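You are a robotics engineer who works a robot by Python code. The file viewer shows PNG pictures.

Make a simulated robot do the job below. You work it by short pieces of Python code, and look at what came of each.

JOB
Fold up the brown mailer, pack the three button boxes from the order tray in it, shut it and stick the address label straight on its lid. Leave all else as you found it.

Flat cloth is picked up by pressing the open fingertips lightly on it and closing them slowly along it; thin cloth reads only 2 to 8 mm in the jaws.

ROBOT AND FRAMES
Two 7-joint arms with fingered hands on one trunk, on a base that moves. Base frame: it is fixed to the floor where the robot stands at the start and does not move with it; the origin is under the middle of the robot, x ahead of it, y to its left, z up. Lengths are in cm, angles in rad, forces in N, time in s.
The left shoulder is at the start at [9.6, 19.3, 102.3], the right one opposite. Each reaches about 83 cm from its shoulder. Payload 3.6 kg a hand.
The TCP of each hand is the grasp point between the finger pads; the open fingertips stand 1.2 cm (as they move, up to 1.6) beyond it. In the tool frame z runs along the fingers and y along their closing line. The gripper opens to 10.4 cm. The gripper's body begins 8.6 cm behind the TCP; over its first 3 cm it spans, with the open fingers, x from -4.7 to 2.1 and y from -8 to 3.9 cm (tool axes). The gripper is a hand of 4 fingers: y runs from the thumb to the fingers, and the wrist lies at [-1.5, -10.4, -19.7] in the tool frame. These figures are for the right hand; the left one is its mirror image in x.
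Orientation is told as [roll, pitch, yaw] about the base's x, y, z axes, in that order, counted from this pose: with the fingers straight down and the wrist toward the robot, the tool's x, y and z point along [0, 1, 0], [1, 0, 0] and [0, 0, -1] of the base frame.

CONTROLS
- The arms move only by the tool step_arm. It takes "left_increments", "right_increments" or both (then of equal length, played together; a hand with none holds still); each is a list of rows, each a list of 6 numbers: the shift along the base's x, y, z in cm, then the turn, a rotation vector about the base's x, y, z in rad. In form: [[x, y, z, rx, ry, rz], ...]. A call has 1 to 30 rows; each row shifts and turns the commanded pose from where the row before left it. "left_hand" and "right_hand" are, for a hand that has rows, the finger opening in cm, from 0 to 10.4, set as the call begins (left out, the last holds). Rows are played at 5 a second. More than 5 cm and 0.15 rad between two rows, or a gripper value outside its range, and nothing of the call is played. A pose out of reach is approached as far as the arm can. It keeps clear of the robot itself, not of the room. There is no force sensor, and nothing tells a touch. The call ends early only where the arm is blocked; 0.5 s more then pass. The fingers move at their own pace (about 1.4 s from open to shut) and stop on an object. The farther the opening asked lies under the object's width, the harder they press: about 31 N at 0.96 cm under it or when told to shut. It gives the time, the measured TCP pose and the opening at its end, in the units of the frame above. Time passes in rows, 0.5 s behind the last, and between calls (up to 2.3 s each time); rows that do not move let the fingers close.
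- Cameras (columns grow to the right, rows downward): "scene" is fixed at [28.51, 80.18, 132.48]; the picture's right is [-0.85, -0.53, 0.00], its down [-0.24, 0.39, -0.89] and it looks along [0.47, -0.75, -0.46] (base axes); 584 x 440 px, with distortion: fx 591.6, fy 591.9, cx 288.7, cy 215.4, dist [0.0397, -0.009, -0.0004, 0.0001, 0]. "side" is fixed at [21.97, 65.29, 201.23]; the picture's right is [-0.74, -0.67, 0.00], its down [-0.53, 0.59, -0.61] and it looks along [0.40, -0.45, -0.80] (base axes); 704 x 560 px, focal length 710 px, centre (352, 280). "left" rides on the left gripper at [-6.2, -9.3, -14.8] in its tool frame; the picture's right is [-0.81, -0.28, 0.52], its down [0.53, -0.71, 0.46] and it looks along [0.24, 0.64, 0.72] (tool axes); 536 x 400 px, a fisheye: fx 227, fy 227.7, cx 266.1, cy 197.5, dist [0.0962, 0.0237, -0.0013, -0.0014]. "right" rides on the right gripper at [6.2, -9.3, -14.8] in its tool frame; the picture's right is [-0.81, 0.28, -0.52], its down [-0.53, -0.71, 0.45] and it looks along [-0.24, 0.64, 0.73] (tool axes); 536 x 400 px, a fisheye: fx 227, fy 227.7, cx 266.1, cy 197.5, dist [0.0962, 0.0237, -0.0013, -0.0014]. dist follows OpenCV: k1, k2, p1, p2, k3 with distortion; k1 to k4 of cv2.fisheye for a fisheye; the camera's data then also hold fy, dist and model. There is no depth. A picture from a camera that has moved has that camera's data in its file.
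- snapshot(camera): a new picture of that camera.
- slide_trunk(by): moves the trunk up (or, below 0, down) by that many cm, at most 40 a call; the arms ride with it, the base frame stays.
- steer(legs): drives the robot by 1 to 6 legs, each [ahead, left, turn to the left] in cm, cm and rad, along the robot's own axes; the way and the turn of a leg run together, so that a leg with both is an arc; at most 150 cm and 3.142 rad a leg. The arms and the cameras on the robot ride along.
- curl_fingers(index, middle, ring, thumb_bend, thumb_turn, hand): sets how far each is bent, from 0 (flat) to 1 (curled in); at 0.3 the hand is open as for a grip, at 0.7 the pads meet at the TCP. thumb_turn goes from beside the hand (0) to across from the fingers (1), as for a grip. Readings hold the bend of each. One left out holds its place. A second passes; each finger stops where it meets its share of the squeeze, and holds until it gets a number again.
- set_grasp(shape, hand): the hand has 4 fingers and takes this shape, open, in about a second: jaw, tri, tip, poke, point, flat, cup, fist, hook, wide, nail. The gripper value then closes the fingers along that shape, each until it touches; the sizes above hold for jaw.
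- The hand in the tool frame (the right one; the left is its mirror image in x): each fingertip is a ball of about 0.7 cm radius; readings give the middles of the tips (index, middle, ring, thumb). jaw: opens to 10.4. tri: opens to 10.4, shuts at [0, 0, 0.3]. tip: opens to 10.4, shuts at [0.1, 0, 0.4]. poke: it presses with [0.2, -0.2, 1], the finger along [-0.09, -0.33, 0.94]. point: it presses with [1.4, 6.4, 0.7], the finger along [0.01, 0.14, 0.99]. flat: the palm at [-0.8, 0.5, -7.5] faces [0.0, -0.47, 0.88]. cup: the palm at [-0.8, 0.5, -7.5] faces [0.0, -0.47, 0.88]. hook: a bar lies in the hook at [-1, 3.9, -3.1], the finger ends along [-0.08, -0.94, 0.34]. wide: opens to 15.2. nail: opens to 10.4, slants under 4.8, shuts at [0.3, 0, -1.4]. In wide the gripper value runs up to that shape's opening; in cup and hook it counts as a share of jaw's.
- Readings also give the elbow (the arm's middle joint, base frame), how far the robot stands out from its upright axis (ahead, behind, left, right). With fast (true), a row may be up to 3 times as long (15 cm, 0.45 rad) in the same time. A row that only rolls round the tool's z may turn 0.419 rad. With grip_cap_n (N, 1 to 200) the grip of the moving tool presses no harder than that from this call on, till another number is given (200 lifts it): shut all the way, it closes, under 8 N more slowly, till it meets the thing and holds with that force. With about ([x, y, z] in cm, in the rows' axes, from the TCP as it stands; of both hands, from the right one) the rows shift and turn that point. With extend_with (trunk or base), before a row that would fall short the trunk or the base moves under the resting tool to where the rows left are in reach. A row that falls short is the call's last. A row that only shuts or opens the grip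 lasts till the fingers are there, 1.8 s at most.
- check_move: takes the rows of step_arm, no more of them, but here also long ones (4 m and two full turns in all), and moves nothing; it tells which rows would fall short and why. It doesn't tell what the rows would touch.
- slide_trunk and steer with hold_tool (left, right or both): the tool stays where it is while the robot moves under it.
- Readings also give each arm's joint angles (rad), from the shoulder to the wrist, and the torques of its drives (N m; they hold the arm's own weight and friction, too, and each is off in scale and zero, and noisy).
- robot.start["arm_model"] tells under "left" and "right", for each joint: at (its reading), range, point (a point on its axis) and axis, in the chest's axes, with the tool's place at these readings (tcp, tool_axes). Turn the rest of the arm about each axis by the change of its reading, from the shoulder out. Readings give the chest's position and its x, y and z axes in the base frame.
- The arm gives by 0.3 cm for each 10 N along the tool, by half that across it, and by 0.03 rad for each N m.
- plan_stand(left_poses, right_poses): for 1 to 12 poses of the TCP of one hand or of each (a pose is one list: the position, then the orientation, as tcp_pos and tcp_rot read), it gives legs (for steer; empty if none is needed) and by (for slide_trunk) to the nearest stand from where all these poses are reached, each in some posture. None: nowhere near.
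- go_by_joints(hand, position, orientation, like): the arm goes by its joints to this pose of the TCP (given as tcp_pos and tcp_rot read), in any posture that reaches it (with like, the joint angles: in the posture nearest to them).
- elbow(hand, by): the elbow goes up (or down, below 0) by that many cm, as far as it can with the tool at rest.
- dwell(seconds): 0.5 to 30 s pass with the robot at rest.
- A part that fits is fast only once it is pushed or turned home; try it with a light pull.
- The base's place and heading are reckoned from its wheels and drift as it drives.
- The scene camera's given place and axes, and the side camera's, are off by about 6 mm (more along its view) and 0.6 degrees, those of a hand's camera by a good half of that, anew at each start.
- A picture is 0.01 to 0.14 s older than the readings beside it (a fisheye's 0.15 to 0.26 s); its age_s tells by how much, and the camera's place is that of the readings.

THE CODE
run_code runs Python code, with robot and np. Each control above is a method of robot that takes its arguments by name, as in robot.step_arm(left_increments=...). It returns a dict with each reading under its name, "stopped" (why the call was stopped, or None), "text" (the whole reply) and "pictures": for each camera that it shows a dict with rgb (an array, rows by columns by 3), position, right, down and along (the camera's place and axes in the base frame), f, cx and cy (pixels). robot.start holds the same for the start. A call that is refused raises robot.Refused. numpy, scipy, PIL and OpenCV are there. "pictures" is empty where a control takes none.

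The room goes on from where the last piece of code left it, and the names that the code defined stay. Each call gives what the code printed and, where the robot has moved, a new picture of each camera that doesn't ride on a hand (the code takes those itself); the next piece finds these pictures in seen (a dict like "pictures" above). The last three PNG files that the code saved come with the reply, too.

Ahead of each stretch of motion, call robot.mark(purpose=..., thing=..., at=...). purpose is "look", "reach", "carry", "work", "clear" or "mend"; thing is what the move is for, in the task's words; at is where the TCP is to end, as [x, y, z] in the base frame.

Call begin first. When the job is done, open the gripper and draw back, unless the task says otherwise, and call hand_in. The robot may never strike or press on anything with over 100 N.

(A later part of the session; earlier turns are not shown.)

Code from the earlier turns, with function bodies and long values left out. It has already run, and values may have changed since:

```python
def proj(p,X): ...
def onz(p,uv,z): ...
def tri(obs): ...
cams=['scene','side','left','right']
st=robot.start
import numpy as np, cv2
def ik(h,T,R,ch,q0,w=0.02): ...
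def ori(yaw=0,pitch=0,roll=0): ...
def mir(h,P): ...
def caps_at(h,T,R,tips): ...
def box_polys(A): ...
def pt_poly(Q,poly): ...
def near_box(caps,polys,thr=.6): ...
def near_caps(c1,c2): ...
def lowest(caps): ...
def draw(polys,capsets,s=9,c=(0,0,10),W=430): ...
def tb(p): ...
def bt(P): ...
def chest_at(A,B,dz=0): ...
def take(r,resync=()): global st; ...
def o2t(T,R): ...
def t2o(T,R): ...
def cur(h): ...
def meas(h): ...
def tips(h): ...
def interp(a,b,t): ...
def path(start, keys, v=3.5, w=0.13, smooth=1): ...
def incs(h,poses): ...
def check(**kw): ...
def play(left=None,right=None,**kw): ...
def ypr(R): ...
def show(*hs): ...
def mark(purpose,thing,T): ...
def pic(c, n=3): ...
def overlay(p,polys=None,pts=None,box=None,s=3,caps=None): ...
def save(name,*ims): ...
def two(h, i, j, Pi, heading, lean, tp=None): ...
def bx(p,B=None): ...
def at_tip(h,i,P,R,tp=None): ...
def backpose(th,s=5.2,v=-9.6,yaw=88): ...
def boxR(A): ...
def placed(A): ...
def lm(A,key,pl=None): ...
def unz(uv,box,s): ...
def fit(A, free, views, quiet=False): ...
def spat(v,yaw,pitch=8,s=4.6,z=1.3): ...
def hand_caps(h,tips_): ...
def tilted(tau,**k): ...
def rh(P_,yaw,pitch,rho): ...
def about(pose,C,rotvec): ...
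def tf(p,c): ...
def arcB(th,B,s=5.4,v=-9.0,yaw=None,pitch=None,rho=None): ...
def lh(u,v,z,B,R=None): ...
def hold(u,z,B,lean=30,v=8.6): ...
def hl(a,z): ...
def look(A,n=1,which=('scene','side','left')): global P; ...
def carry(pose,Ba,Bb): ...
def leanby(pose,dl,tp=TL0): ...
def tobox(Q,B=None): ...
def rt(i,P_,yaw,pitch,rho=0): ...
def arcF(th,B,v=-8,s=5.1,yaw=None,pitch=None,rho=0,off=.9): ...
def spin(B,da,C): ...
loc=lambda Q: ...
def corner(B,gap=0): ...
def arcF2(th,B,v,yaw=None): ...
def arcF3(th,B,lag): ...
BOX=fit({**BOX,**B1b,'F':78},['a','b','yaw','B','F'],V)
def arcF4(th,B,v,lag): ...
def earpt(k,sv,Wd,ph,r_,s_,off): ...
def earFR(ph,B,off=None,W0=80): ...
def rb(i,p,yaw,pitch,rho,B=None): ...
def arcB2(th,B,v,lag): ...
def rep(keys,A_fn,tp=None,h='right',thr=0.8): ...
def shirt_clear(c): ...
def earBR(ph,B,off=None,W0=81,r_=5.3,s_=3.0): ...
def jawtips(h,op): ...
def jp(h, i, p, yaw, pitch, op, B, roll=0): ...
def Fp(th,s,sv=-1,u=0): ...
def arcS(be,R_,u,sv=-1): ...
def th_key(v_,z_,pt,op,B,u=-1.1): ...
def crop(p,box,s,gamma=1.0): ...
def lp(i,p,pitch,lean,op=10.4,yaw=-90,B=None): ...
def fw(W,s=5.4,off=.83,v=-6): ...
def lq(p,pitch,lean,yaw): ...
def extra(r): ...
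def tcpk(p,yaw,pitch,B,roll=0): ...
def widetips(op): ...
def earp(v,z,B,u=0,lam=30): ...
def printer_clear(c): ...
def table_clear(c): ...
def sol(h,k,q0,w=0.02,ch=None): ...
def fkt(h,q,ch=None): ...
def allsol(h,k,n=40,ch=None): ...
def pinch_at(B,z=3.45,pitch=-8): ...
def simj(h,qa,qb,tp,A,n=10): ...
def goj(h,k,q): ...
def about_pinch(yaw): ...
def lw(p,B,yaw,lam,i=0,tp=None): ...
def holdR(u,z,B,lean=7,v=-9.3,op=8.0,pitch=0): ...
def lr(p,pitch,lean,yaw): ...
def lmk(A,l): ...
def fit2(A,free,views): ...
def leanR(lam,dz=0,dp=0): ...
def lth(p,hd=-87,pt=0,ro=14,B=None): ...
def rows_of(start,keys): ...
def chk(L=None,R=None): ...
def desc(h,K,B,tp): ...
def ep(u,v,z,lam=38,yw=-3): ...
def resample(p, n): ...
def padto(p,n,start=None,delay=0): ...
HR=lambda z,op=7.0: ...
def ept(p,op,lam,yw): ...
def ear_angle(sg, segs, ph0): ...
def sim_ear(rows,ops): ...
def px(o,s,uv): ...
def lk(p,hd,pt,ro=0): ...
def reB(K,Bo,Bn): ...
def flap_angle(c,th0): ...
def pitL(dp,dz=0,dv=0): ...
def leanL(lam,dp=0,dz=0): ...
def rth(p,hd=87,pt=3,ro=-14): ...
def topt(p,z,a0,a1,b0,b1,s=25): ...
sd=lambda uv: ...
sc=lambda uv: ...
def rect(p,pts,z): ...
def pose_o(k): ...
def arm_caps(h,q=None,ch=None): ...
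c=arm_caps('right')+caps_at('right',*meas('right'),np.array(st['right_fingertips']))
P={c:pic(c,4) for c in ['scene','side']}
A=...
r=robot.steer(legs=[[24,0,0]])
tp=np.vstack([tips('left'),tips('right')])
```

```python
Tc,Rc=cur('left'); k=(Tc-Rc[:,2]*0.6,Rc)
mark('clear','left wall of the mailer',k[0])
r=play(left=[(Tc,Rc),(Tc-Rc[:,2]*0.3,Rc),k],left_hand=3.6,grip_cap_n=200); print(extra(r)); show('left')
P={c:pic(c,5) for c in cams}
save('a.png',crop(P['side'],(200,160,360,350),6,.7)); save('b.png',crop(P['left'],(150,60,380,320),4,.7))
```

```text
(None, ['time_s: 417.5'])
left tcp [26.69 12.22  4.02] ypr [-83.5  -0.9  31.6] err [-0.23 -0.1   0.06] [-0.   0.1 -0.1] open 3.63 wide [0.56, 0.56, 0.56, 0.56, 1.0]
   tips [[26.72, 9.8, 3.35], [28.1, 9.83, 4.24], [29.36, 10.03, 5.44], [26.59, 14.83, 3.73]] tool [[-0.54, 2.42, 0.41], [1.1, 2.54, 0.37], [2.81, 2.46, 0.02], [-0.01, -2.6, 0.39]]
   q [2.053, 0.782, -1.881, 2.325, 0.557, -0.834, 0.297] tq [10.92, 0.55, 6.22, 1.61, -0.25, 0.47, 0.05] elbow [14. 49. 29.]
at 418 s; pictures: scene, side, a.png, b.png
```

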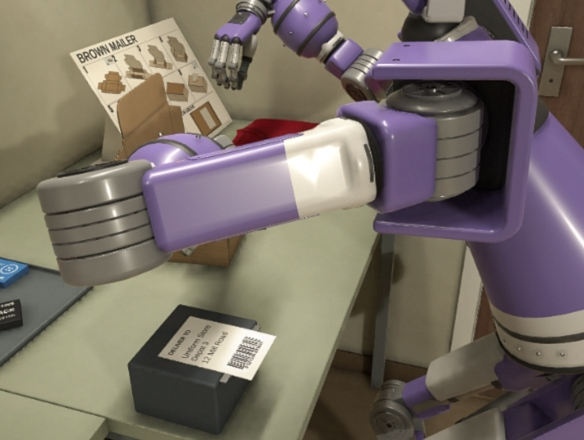

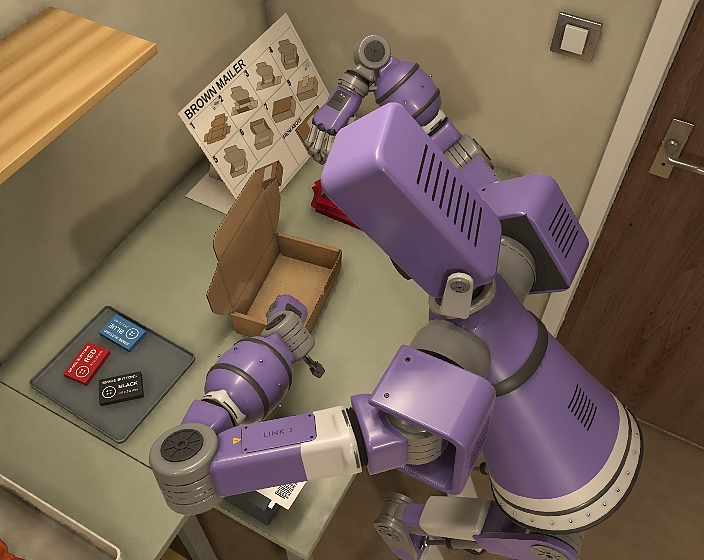

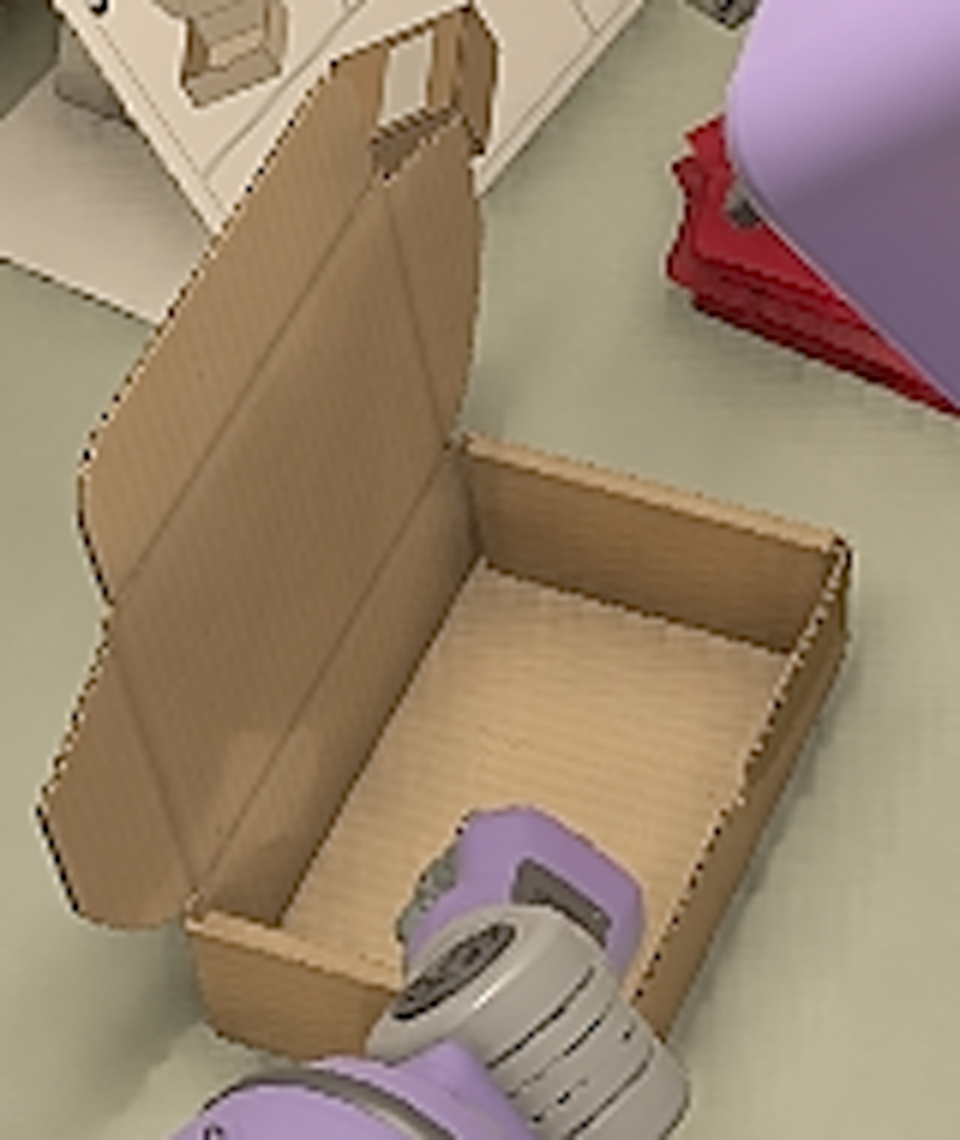

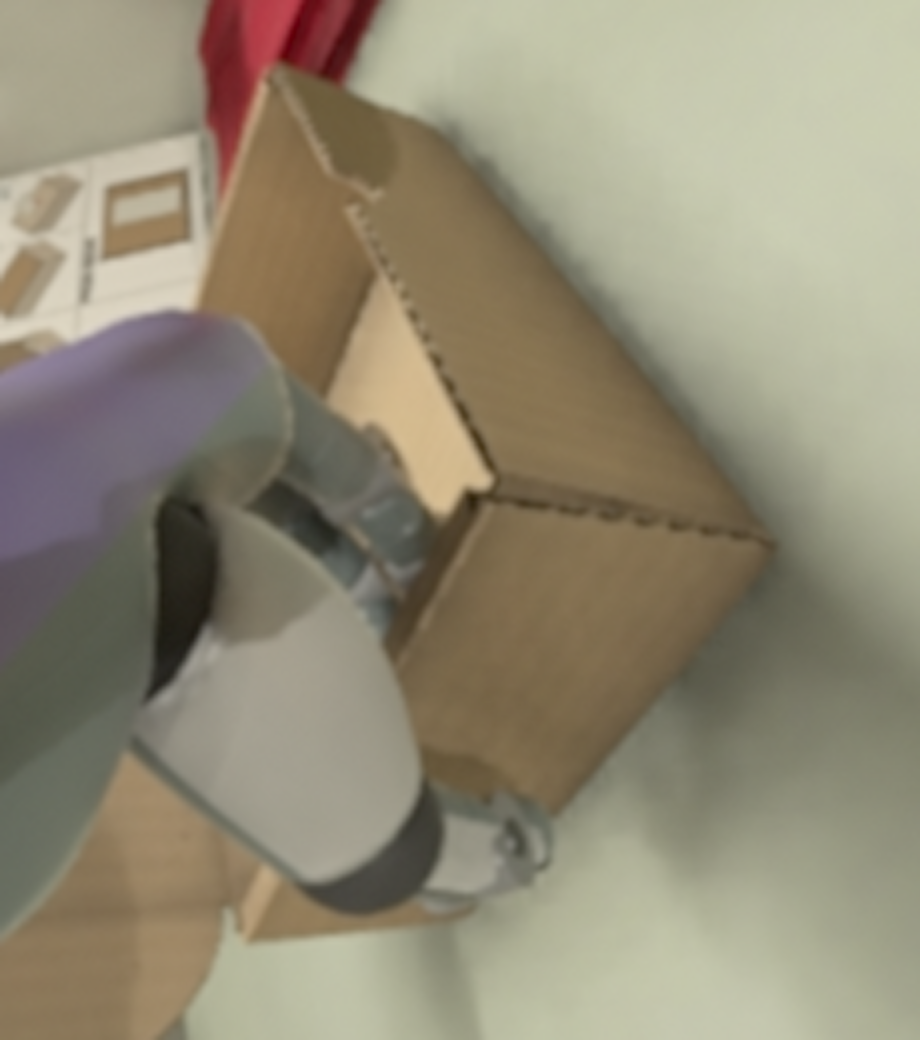

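```python
A=fit2(dict(BOX,a=29.5,b=1.5,yaw=8),['a','b','yaw','B','F','lid','dL'],[(P['side'],(200,160),6,[(('oR',1),(843,540)),(('oR',2),(468,437)),(('oL',2),(190,925)),(('oL',3),(218,1033)),(('dL',2),(42,812)),(('dL',3),(75,910)),(('dR',2),(462,115)),(('B',2),(192,900))])])
A2=fit2(A,['a','b','yaw'],[(P['left'],(150,60),4,[(('oL',0),(773,545)),(('oL',1),(488,503)),(('oR',1),(272,70)),(('oL',2),(245,940))])])
print(np.round([tobox(x,A) for x in placed(A)['B']],1),np.round([tobox(x,A) for x in placed(A)['dL']],1))
save('a.png',overlay(P['side'],placed(A),np.vstack([tips('left'),tips('right')]),(200,120,360,350),5))
```

```text
{'a': 29.88, 'b': 1.88, 'yaw': 8.69, 'B': 86.98, 'F': 92.81, 'lid': -2.55, 'dL': 2.91} res [0.05 0.1  0.18 0.06 0.13 0.14 0.06 0.44]
{'a': 29.69, 'b': 1.99, 'yaw': 8.84} res [0.16 0.05 0.15 0.08]
[[  7.1 -10.9   0.2]
 [  7.5 -11.    6.7]
 [  7.5  11.    6.7]
 [  7.1  11.    0.2]] [[ 7.5 10.2  6.9]
 [ 8.8 10.2 19.7]
 [ 8.3 15.8 18. ]
 [ 7.8 15.8 13. ]
 [ 7.6 13.9  9.5]
 [ 7.5 12.   7.6]]
at 418 s; pictures: a.png
```

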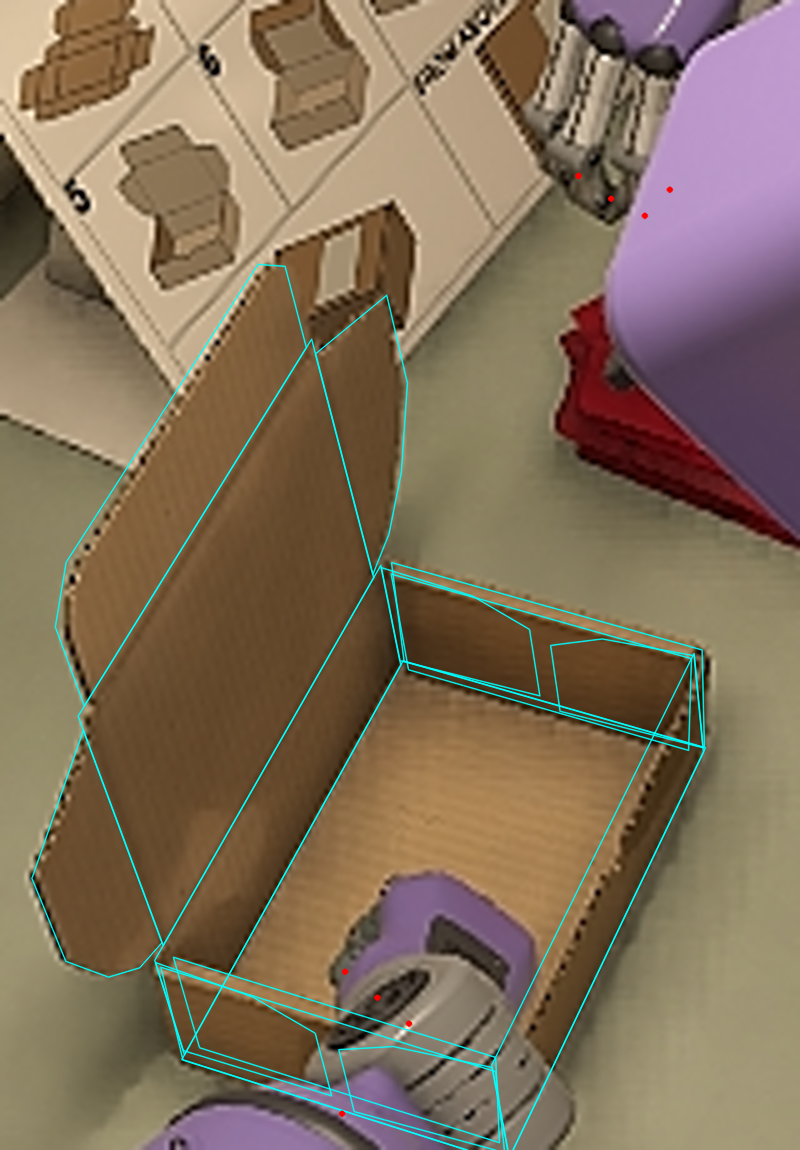

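```python
BOX.update(a=29.8,b=1.93,yaw=8.75,B=87,F=85,lid=-2.5,dL=3,dR=3); B1={k:BOX[k] for k in('a','b','yaw')}; pl=placed(BOX)
def tk(p,hd,pt=0,ro=0): return np.array(p,float),ori(hd,pt,ro)
def grasp(c,hd,z,xs=-0.7,pt=0):
    R=ori(hd,pt,0); return np.array([c[0],c[1],z])+R[:,0]*xs,R
LID=lambda p_:{n:p_[n] for n in('lid','tuck','dL','dR')}
def audit(h,p,ops,polys=None,step=1,q=None,thr=1.2):
    q=np.array(st[h+'_joint angles']) if q is None else q
    for i,k in enumerate(p):
        q=sol(h,k,q)[0]
        if i%step and i!=len(p)-1: continue
        T,R,pts=fkt(h,q); op=ops[i] if hasattr(ops,'__len__') else ops
        c=caps_at(h,k[0],k[1],widetips(op) if h=='left' else jawtips('right',op)); ac=arm_caps(h,q)
        print(i,np.round(k[0],1),near_box(c+ac,polys or pl,thr),printer_clear(c+ac) if h=='left' else shirt_clear(c+ac),'elb',np.round(pts[3]),np.round(q,2),round(np.linalg.norm(T-k[0]),1))
    return q
Tc,Rc=cur('left')
k1=[(Tc+[-1.6,0.2,3.2],Rc),tk([23.6,13.5,10.2],-78,0,27),tk([25,21.5,12],-52,3,15),tk([33,30,12],-8,4,4),tk([42,34.5,10.5],28,2,0),grasp((46.8,35.55),42.5,7.5)]
p1=path(cur('left'),k1,v=3.5,w=0.14); print(len(p1),chk(p1))
ops=[3.6]*5+[min(10.4,3.6+1.5*i) for i in range(1,40)]
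q=audit('left',p1,ops,step=2)
print(chk(k1+[grasp((46.8,35.55),42.5,1.4)]))
```

```text
23 ['every row is in reach']
0 [26.7 12.3  4.4] {} (10.9, 'bulge') elb [14. 49. 29.] [ 2.06  0.78 -1.88  2.33  0.56 -0.84  0.3 ] 0.0
2 [25.3 12.6  7.1] {('index2', 'iL'): 1.2} (13.4, 'bulge') elb [14. 50. 31.] [ 2.13  0.81 -1.85  2.41  0.64 -0.89  0.32] 0.0
4 [23.9 13.9  9.9] {} (15.7, 'thumb2') elb [13. 51. 33.] [ 2.2   0.86 -1.8   2.48  0.78 -0.96  0.4 ] 0.0
6 [24.3 17.5 11.1] {} (11.1, 'thumb2') elb [10. 49. 46.] [ 2.84  0.73 -2.45  2.48  0.66 -0.62  0.98] 0.2
8 [25.2 21.4 11.9] {} (7.1, 'thumb2') elb [ 7. 51. 46.] [ 2.94  0.83 -2.53  2.48  0.76 -0.63  1.05] 0.0
10 [27.7 24.3 12. ] {} (5.8, 'thumb2') elb [ 6. 53. 45.] [ 2.93  0.9  -2.53  2.43  0.81 -0.72  1.15] 0.0
12 [30.3 27.2 12. ] {} (6.0, 'thumb2') elb [ 6. 53. 44.] [ 2.91  0.92 -2.52  2.35  0.85 -0.79  1.28] 0.0
14 [33.1 29.9 11.9] {} (7.4, 'thumb2') elb [ 7. 53. 44.] [ 2.88  0.91 -2.5   2.25  0.91 -0.87  1.42] 0.0
16 [36.6 31.8 11.4] {} (10.3, 'thumb2') elb [ 9. 51. 44.] [ 2.8   0.84 -2.47  2.11  0.97 -0.94  1.58] 0.0
18 [40.2 33.6 10.8] {} (14.0, 'thumb2') elb [11. 49. 43.] [ 2.73  0.75 -2.43  1.93  1.06 -1.01  1.71] 0.0
20 [44.6 34.8  9. ] {} (18.9, 'thumb2') elb [15. 46. 42.] [ 2.6   0.62 -2.39  1.66  1.2  -1.06  1.79] 0.0
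22 [47.3 35.   7.5] {} (20.5, 'bulge') elb [17. 43. 40.] [ 2.51  0.53 -2.36  1.47  1.28 -1.09  1.79] 0.0
['every row is in reach']
at 418 s; pictures: scene, side
```

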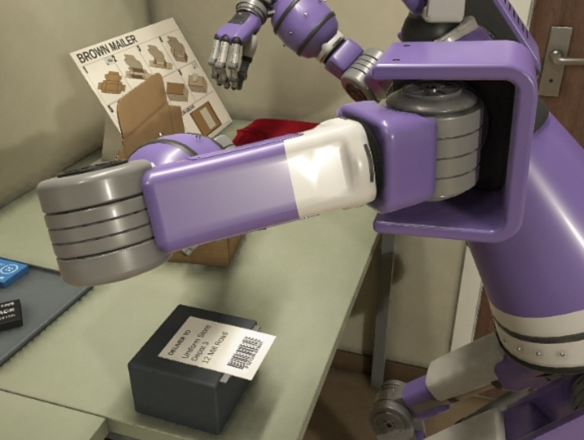

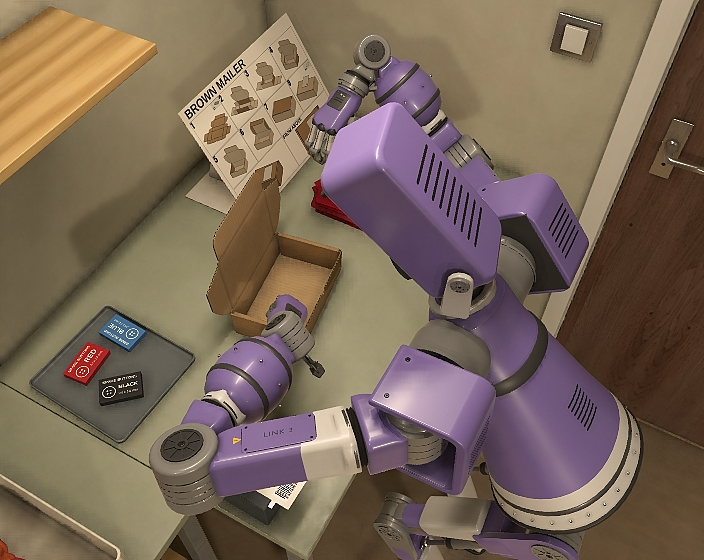

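```python
k1=[(Tc+[-0.9,0.1,3.2],ori(-82,0,27)),tk([25.6,14,10.2],-77,0,17),tk([27.3,22,11.5],-56,0,7),tk([33.5,30,11.5],-15,0,0),tk([42,34.5,10.3],24,0,0),grasp((46.8,35.55),42.5,7.0)]
p1=path(cur('left'),k1,v=3.5,w=0.14); c_=chk(p1); print(len(p1),c_)
ops=[3.6]*12+[min(10.4,3.6+1.5*i) for i in range(1,40)]
q=audit('left',p1,ops,step=2,thr=2.0)
```

```text
22 ['every row is in reach']
0 [26.7 12.3  4.8] {('index2', 'iL'): 1.6, ('middle2', 'iL'): 1.7, ('ring2', 'iL'): 1.8, ('thumb2', 'eFL'): 1.5, ('thumb2', 'oL'): 1.3, ('thumb2', 'iL'): 1.9} (11.4, 'bulge') elb [14. 49. 30.] [ 2.08  0.79 -1.87  2.33  0.61 -0.83  0.3 ] 0.0
2 [25.8 13.2  8.7] {('index2', 'eFL'): 1.9, ('index2', 'oL'): 1.7, ('index2', 'iL'): 1.2, ('middle2', 'oL'): 1.9, ('middle2', 'iL'): 1.4} (15.7, 'bulge') elb [13. 50. 33.] [ 2.22  0.83 -1.83  2.34  0.95 -0.81  0.25] 0.0
4 [26.2 16.7 10.6] {} (13.8, 'thumb2') elb [11. 53. 34.] [ 2.28  0.94 -1.81  2.31  1.19 -0.83  0.24] 0.0
6 [27.4 21.7 11.4] {} (10.2, 'thumb2') elb [ 8. 55. 34.] [ 2.31  1.07 -1.8   2.28  1.28 -0.86  0.31] 0.0
8 [29.4 24.7 11.5] {} (9.4, 'thumb2') elb [ 6. 56. 34.] [ 2.31  1.12 -1.8   2.25  1.22 -0.91  0.5 ] 0.0
10 [31.4 27.3 11.5] {} (9.7, 'thumb2') elb [ 6. 57. 34.] [ 2.3   1.14 -1.79  2.2   1.16 -0.96  0.7 ] 0.0
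12 [33.7 29.9 11.4] {} (10.3, 'thumb2') elb [ 6. 56. 34.] [ 2.29  1.14 -1.78  2.14  1.1  -1.04  0.9 ] 0.0
14 [36.9 31.8 11. ] {} (11.6, 'thumb2') elb [ 8. 55. 34.] [ 2.27  1.06 -1.78  2.04  1.02 -1.14  1.14] 0.0
16 [40.3 33.6 10.5] {} (13.9, 'thumb2') elb [10. 53. 34.] [ 2.26  0.96 -1.78  1.9   0.98 -1.26  1.35] 0.0
18 [43.8 34.7  9.2] {} (17.7, 'thumb2') elb [13. 51. 33.] [ 2.22  0.84 -1.79  1.71  0.96 -1.34  1.52] 0.0
20 [46.8 35.   7.3] {} (17.3, 'bulge') elb [16. 47. 32.] [ 2.17  0.7  -1.79  1.5   0.96 -1.38  1.63] 0.0
21 [47.3 35.   7. ] {} (17.2, 'bulge') elb [16. 47. 32.] [ 2.16  0.68 -1.79  1.46  0.97 -1.39  1.64] 0.0
at 418 s; pictures: scene, side
```

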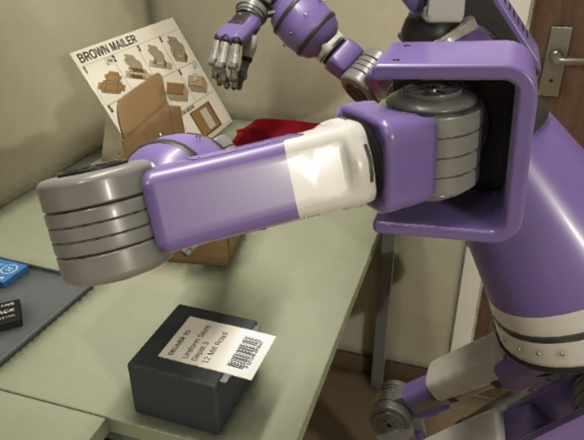

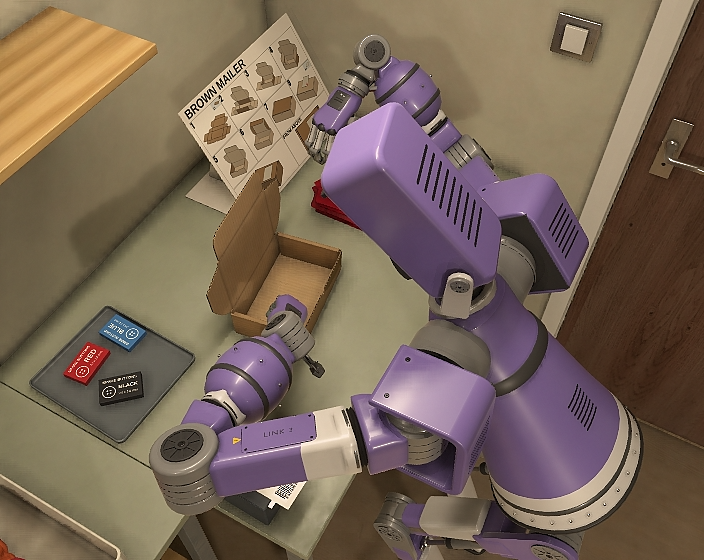

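```python
mark('reach','black button box',grasp((46.8,35.55),42.5,1.4)[0])
r=play(left=p1[:12]); print(extra(r),np.round(o2t(np.array(st['left_elbow']),np.eye(3))[0]))
V1=pic('left',4); V1r=pic('right',2)
r=play(left=p1[12:],left_hand=10.4); print(extra(r)); show('left')
V2=pic('left',6)
save('a.png',crop(V1,(0,0,536,400),2,.8)); save('b.png',crop(V2,(0,0,536,400),2,.8))
```

```text
(None, ['time_s: 420.4']) [ 6. 57. 34.]
(None, ['time_s: 422.8'])
left tcp [47.09 35.09  7.  ] ypr [42.5 -0.   0.1] err [-0.18  0.06  0.  ] [0.1 0.1 0. ] open 9.67 wide [0.3, 0.3, 0.3, 0.36, 0.97]
   tips [[51.84, 38.64, 6.66], [50.73, 39.87, 6.54], [49.51, 41.11, 6.98], [42.75, 31.11, 6.91]] tool [[-0.6, 5.9, 0.34], [1.06, 5.91, 0.46], [2.8, 5.85, 0.03], [0.0, -5.89, 0.09]]
   q [2.166, 0.689, -1.791, 1.471, 0.967, -1.389, 1.646] tq [14.37, 0.06, 6.55, 0.5, -0.6, 0.31, 0.04] elbow [16. 47. 32.]
at 425 s; pictures: scene, side, a.png, b.png
```

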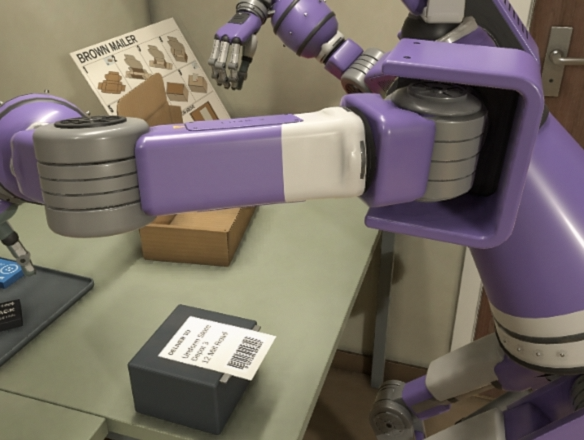

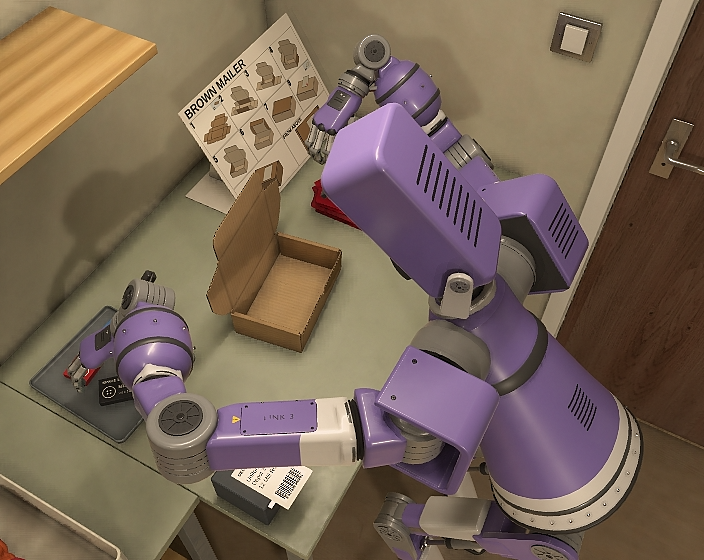

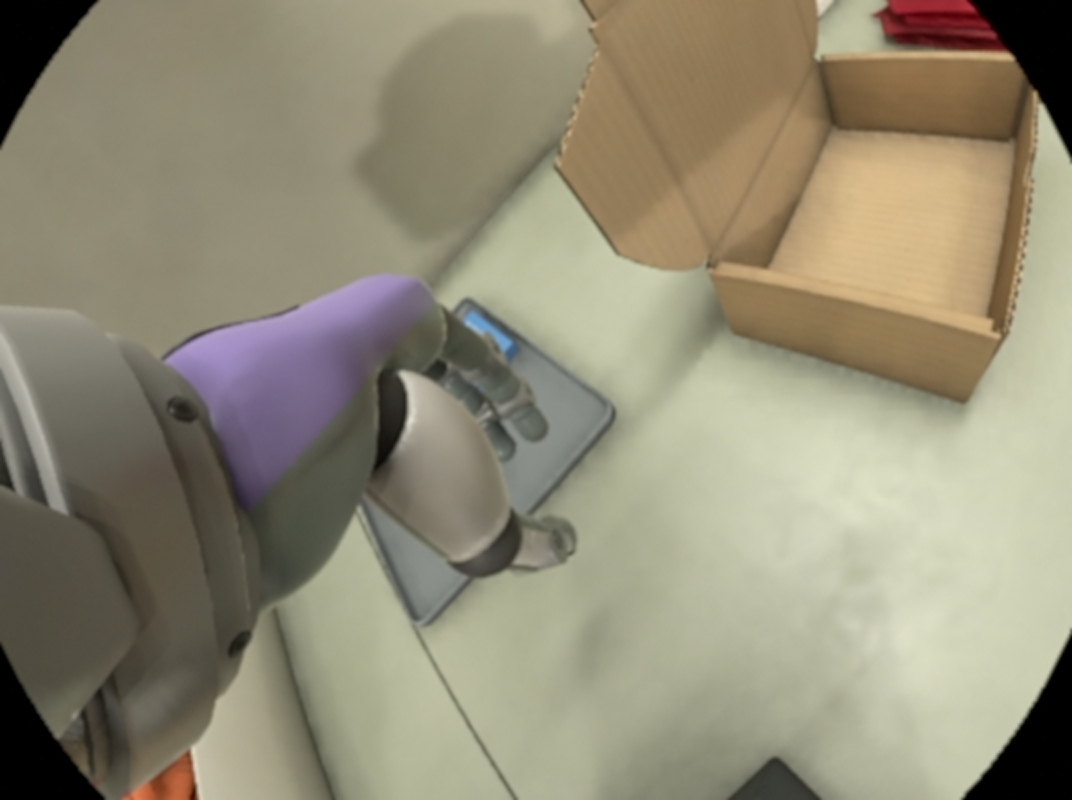

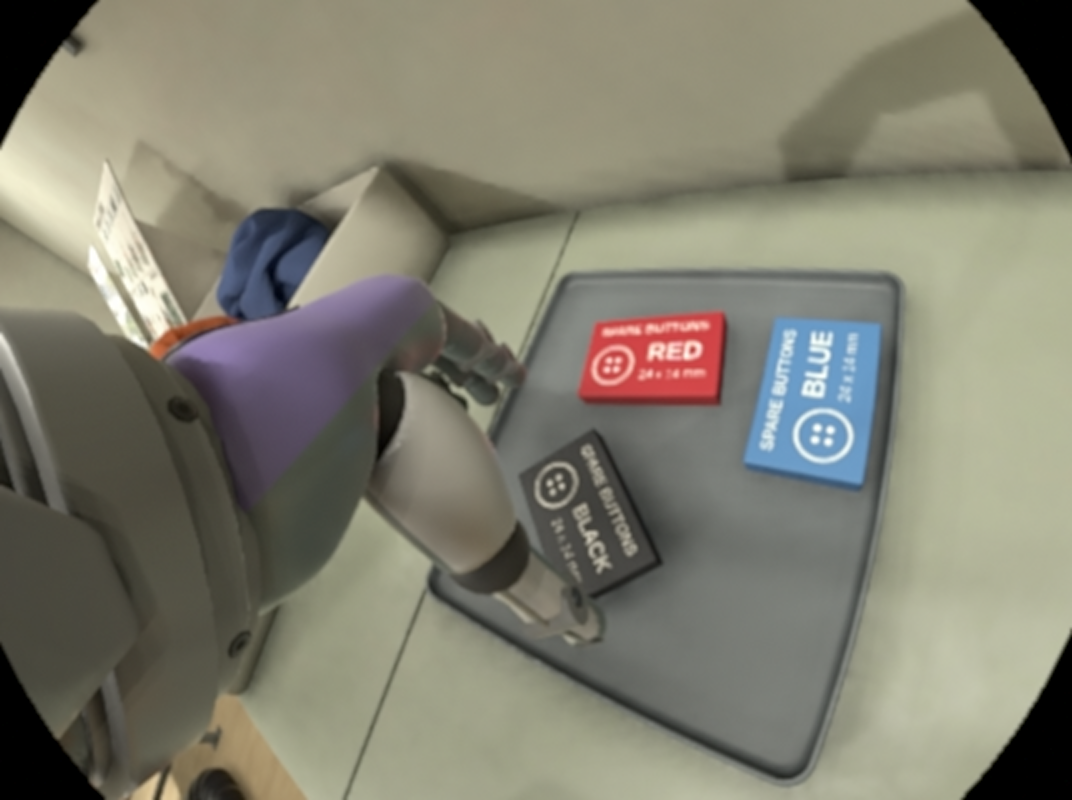

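```python
save('a.png',crop(V2,(250,145,350,310),6,.7)); save('b.png',crop(V2,(340,145,460,260),8,.8))
```

```text
at 425 s; pictures: a.png, b.png
```

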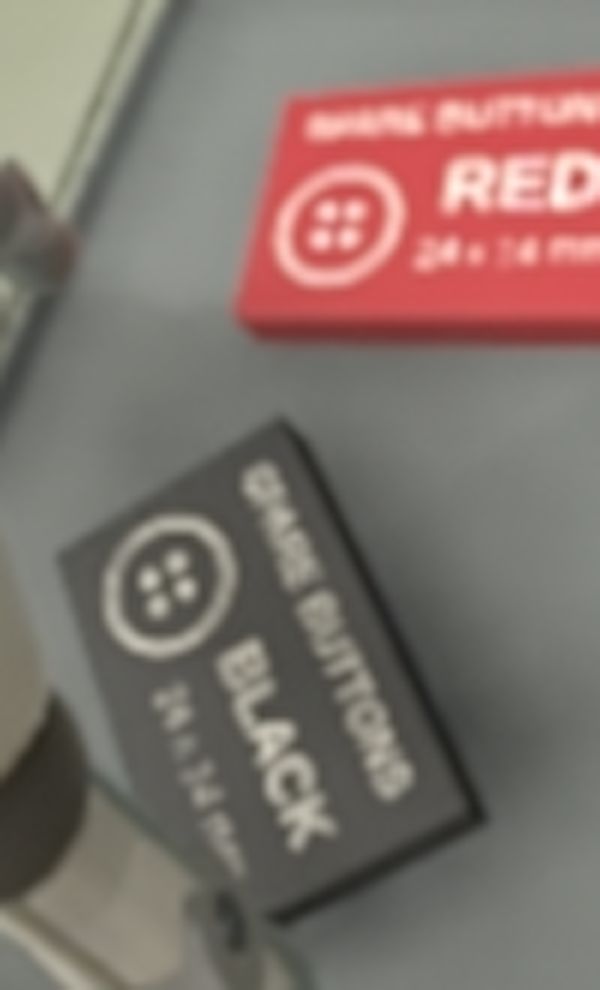

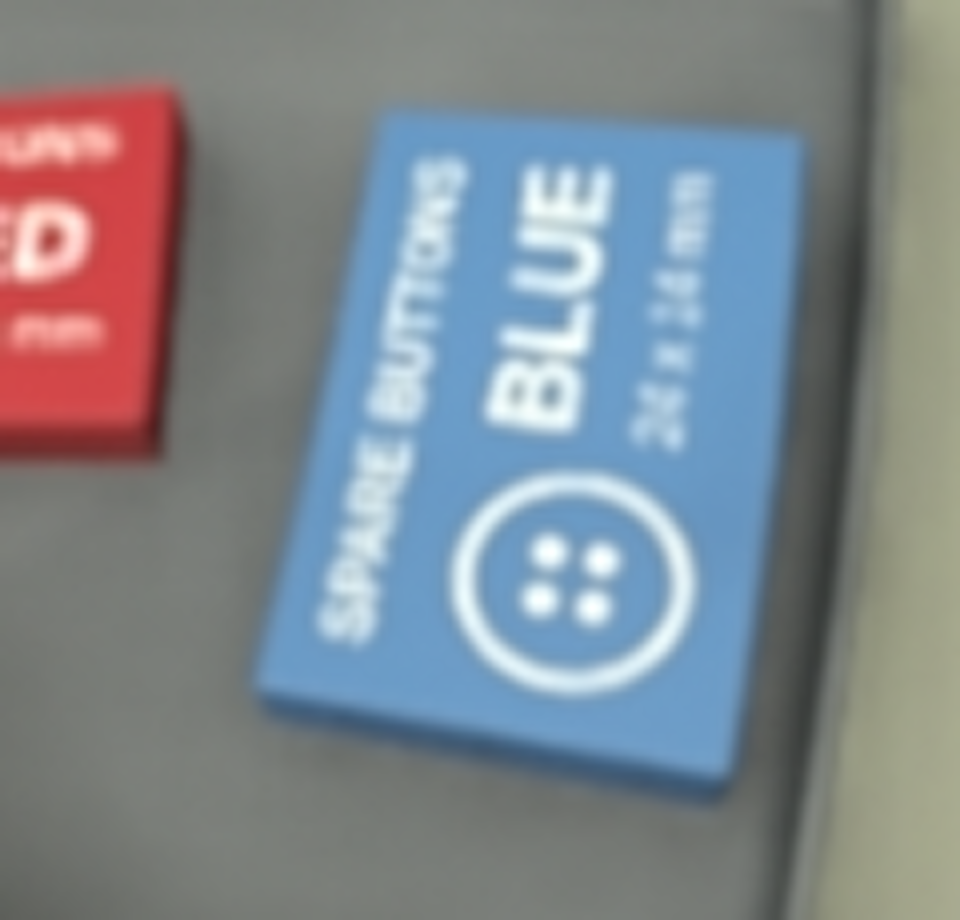

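```python
la=lambda uv:(V2,px((250,145),6,uv)); lb=lambda uv:(V2,px((340,145),8,uv))
for nm,a_,b_ in [('black logo',la((168,586)),sd((534,582))),('red logo',la((338,226)),sd((376,459))),('blue logo',lb((571,581)),sd((674,231))),('black far R',la((280,416)),sd((473,508))),('black far L',la((56,553)),sd((481,647))),('black near R',la((476,806)),sd((725,457))),('blue NL',lb((254,686)),sd((657,322))),('blue FL',lb((380,108)),sd((475,221))),('blue FR',lb((806,134)),sd((578,113))),('blue NR',lb((732,778)),sd((757,222)))]:
    X,e=tri([a_,b_]); print(nm,np.round(X,2),np.round(e,1).tolist())
print(np.round(V2['position'],1))
for z in (1.3,1.6):
    print(z,'blue',rect(V2,[px((340,145),8,q) for q in [(254,686),(380,108),(806,134),(732,778)]],z))
    print(z,'red',rect(V2,[px((250,145),6,(234,318)),px((250,145),6,(286,97)),px((340,145),8,(174,86)),px((340,145),8,(144,426))],z))
    X=np.array([onz(V2,px((250,145),6,q),z)[0] for q in [(280,416),(56,553),(476,806)]]); e1=X[0]-X[2]; e2=X[1]-X[0]
    print(z,'black',np.round((X[1]+X[2])/2,2),np.round([np.linalg.norm(e1),np.linalg.norm(e2)],2),np.round(np.degrees([np.arctan2(e1[1],e1[0]),np.arctan2(e2[1],e2[0])]),1))
# height from the red's near face
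t=onz(V2,px((340,145),8,(144,426)),1.5)[0]
for h in (1.0,1.2,1.4,1.6): print(h,np.round((proj(V2,t-[0,0,h])[0]-[340,145]+.5)*8-.5))
```

```text
black logo [48.18 37.58  1.51] [[0.4, 1.5], [-0.9, -0.2]]
red logo [55.58 36.55  1.6 ] [[0.1, 1.6], [-0.8, -0.5]]
blue logo [52.91 25.05  1.4 ] [[0.7, 1.9], [-0.9, -0.2]]
black far R [51.63 36.46  1.58] [[0.3, 1.7], [-0.9, -0.4]]
black far L [48.19 40.17  1.54] [[0.4, 2.1], [-1.3, -0.4]]
black near R [45.99 31.06  1.19] [[0.9, 2.2], [-1.1, -0.0]]
blue NL [51.02 28.25  1.64] [[0.9, 2.7], [-1.3, -0.3]]
blue FL [58.79 28.01  1.85] [[-0.1, 2.1], [-0.8, -0.7]]
blue FR [58.69 22.9   1.74] [[-0.2, 2.0], [-0.7, -0.6]]
blue NR [51.31 23.04  0.34] [[1.0, 1.6], [-0.8, 0.0]]
[44.6 24.2 21.9]
1.3 blue (array([55.3 , 25.65]), array([8.09, 5.27]), array([ -2.3, -92.5]))
1.3 red (array([56.77, 34.71]), array([5.25, 8.04]), array([  6.2, -84.5]))
1.3 black [47.3  35.84  1.3 ] [8.02 5.13] [ 43.9 132.4]
1.6 blue (array([55.14, 25.63]), array([7.97, 5.19]), array([ -2.3, -92.5]))
1.6 red (array([56.6 , 34.56]), array([5.18, 7.93]), array([  6.2, -84.5]))
1.6 black [47.26 35.67  1.6 ] [7.9  5.06] [ 43.9 132.4]
1.0 [159. 462.]
1.2 [162. 468.]
1.4 [165. 475.]
1.6 [168. 482.]
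at 425 s; pictures: none, as the robot has not moved
```

```python
kg=grasp((47.25,35.68),43.3,1.42,-0.6,1.2)
p=path(cur('left'),[(kg[0]+[0,0,1.6],kg[1],1.8),(kg[0],kg[1],0.8)],v=1.8)
mark('reach','black button box',kg[0])
r=play(left=p); print(extra(r)); show('left')
V=pic('left',2); save('a.png',crop(V,(180,120,440,360),4,.8))
```

```text
(None, ['time_s: 427.7'])
left tcp [47.49 35.24  1.35] ypr [43.1  1.1  0.1] err [-0.17  0.   -0.07] [-0.   0.1 -0.1] open 9.67 wide [0.3, 0.3, 0.3, 0.36, 0.97]
   tips [[52.21, 38.85, 1.12], [51.08, 40.07, 1.01], [49.85, 41.29, 1.44], [43.2, 31.22, 1.15]] tool [[-0.6, 5.9, 0.34], [1.06, 5.91, 0.46], [2.8, 5.85, 0.03], [0.0, -5.89, 0.09]]
   q [2.066, 0.653, -1.831, 1.408, 0.883, -1.307, 1.716] tq [15.1, -0.14, 6.3, 0.35, -0.61, 0.25, 0.05] elbow [17. 46. 29.]
at 429 s; pictures: scene, side, a.png
```

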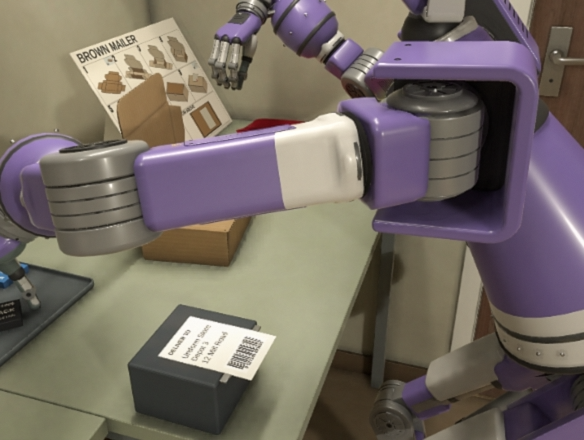

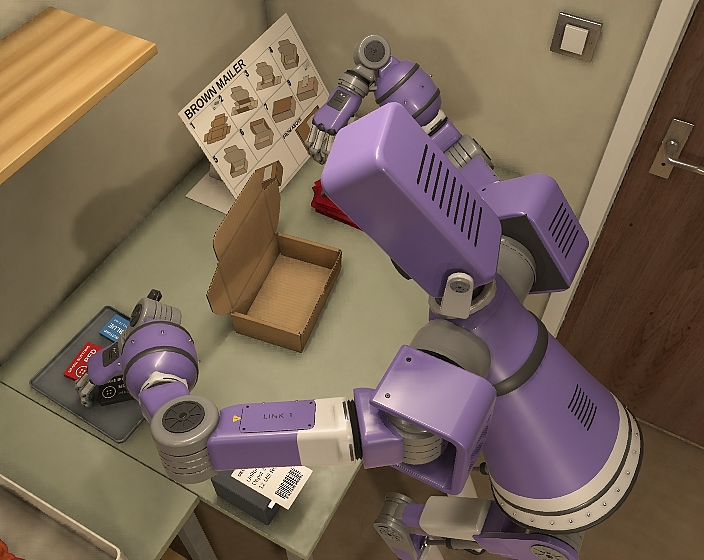

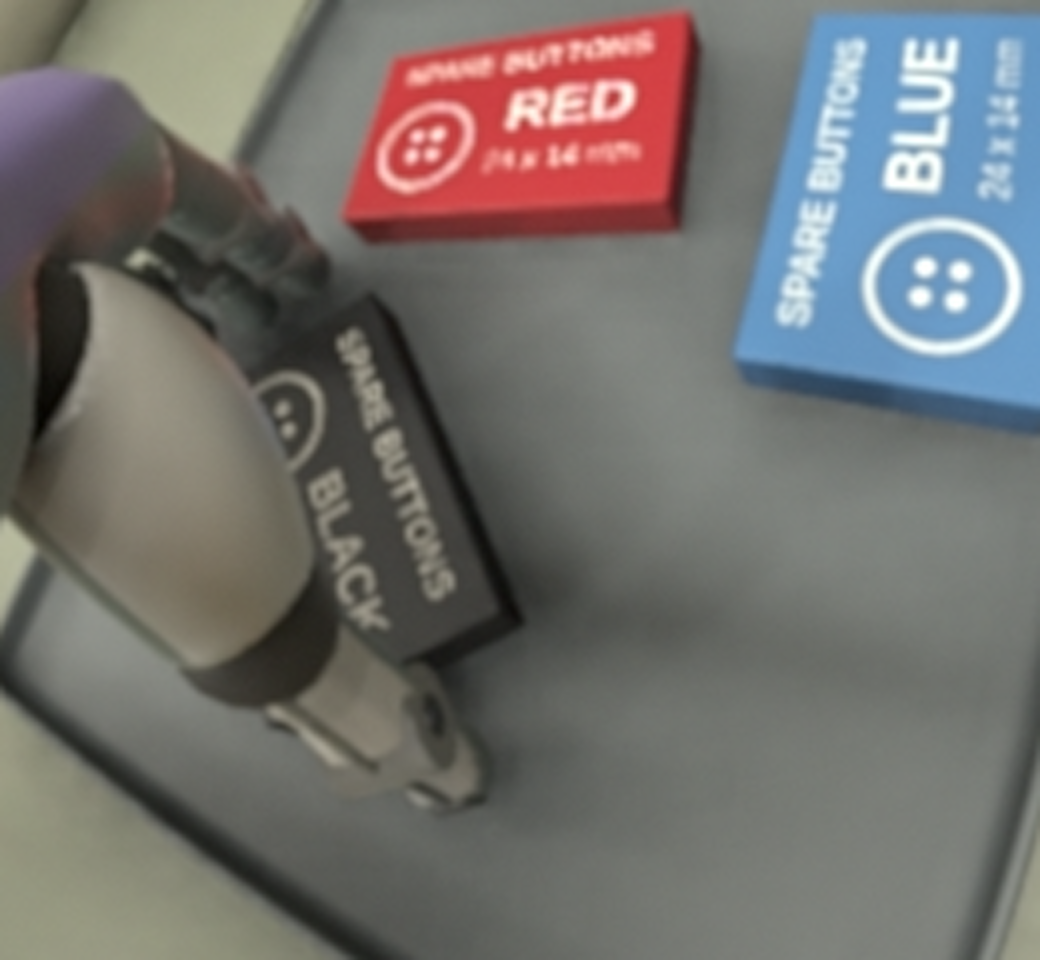

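```python
def place(u,v,z,hd=0,xs=-0.6,pt=1.0):
    R=ori(hd+B1['yaw'],pt,0); return bx([u,v,z],B1)+R[:,0]*xs,R
Tc,Rc=cur('left')
kc=[(Tc+[-0.3,-0.2,3.5],Rc),tk([41,33,9.5],33,-2),tk([31,26.5,11],20,-6),tcpk([-1.8,17.5,10.8],3,-6,B1),tcpk([-1.5,6,10.5],0,-4,B1),place(-0.7,-4.6,9.3,pt=-1),place(-0.35,-5.7,5.0)]
pc=path(cur('left'),kc,v=3.6,w=0.13); print(len(pc),chk(pc+[place(-0.35,-5.7,1.2)]))
q=audit('left',pc+[place(-0.35,-5.7,1.3)],8.0,step=2,thr=1.5)
mark('reach','black button box',Tc)
r=play(left=[cur('left')],left_hand=0,grip_cap_n=12); print(extra(r)); show('left')
V=pic('left',2); save('a.png',crop(V,(180,120,440,360),4,.8))
```

```text
23 ['every row is in reach']
0 [47.6 35.2  2.3] {} (13.9, 'bulge') elb [17. 46. 30.] [ 2.08  0.65 -1.83  1.42  0.89 -1.32  1.71] 0.0
2 [45.2 34.4  6.4] {} (16.4, 'bulge') elb [15. 48. 32.] [ 2.16  0.73 -1.8   1.59  0.94 -1.39  1.68] 0.0
4 [40.9 32.8  9.2] {} (16.2, 'thumb2') elb [13. 51. 33.] [ 2.23  0.84 -1.78  1.81  0.99 -1.44  1.63] 0.0
6 [36.  29.8 10.2] {} (12.0, 'thumb2') elb [12. 52. 34.] [ 2.26  0.88 -1.77  2.01  1.03 -1.48  1.65] 0.0
8 [31.2 26.3 10.9] {} (10.0, 'thumb2') elb [12. 52. 34.] [ 2.27  0.88 -1.75  2.19  1.07 -1.52  1.69] 0.0
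10 [27.2 21.5 10.9] {} (12.1, 'thumb2') elb [14. 49. 35.] [ 2.27  0.78 -1.74  2.31  1.08 -1.57  1.8 ] 0.0
12 [25.9 16.1 10.7] {} (15.5, 'ring2') elb [17. 45. 35.] [ 2.26  0.61 -1.72  2.29  1.09 -1.62  1.89] 0.0
14 [26.9 10.5 10.6] {} (19.7, 'upper') elb [20. 39. 35.] [ 2.24  0.41 -1.71  2.16  1.08 -1.63  1.93] 0.0
16 [28.   4.9 10.2] {} (19.7, 'upper') elb [21. 34. 35.] [ 2.23  0.23 -1.71  2.    1.07 -1.64  1.94] 0.0
18 [29.3 -0.6  9.6] {} (19.8, 'upper') elb [21. 28. 34.] [ 2.21  0.05 -1.72  1.8   1.05 -1.63  1.93] 0.0
20 [30.2 -3.8  7.2] {} (19.4, 'upper') elb [21. 24. 32.] [ 2.17 -0.06 -1.76  1.67  0.99 -1.6   1.94] 0.0
22 [30.4 -4.3  5. ] {('middle1', 'lid'): 1.2, ('middle2', 'lid'): 1.3} (18.9, 'upper') elb [21. 24. 31.] [ 2.13 -0.09 -1.8   1.63  0.94 -1.57  1.96] 0.0
23 [30.4 -4.3  1.3] {('index2', 'base'): 0.2, ('middle1', 'B'): 1.0, ('middle2', 'base'): -0.1, ('middle2', 'B'): 1.1, ('ring1', 'B'): 1.5, ('ring2', 'base'): 0.5, ('thumb2', 'base'): 0.0, ('thumb2', 'F'): 1.3} (17.4, 'elbow') elb [21. 23. 29.] [ 2.07 -0.11 -1.86  1.6   0.88 -1.53  1.98] 0.0
(None, ['time_s: 432.2'])
left tcp [47.49 35.23  1.35] ypr [43.1  1.1  0.1] err [-0.17 -0.01 -0.07] [-0.   0.1 -0.1] open 7.39 wide [0.4, 0.39, 0.4, 0.43, 0.99]
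   tips [[51.32, 37.95, 1.08], [50.14, 39.24, 1.05], [48.95, 40.56, 1.43], [44.29, 32.29, 1.0]] tool [[-0.64, 4.65, 0.36], [1.11, 4.67, 0.39], [2.89, 4.71, 0.01], [0.04, -4.35, 0.27]]
   q [2.066, 0.653, -1.831, 1.408, 0.883, -1.307, 1.716] tq [15.09, 0.36, 6.16, -0.26, -0.45, 0.21, 0.09] elbow [17. 46. 29.]
at 432 s; pictures: scene, side, a.png
```

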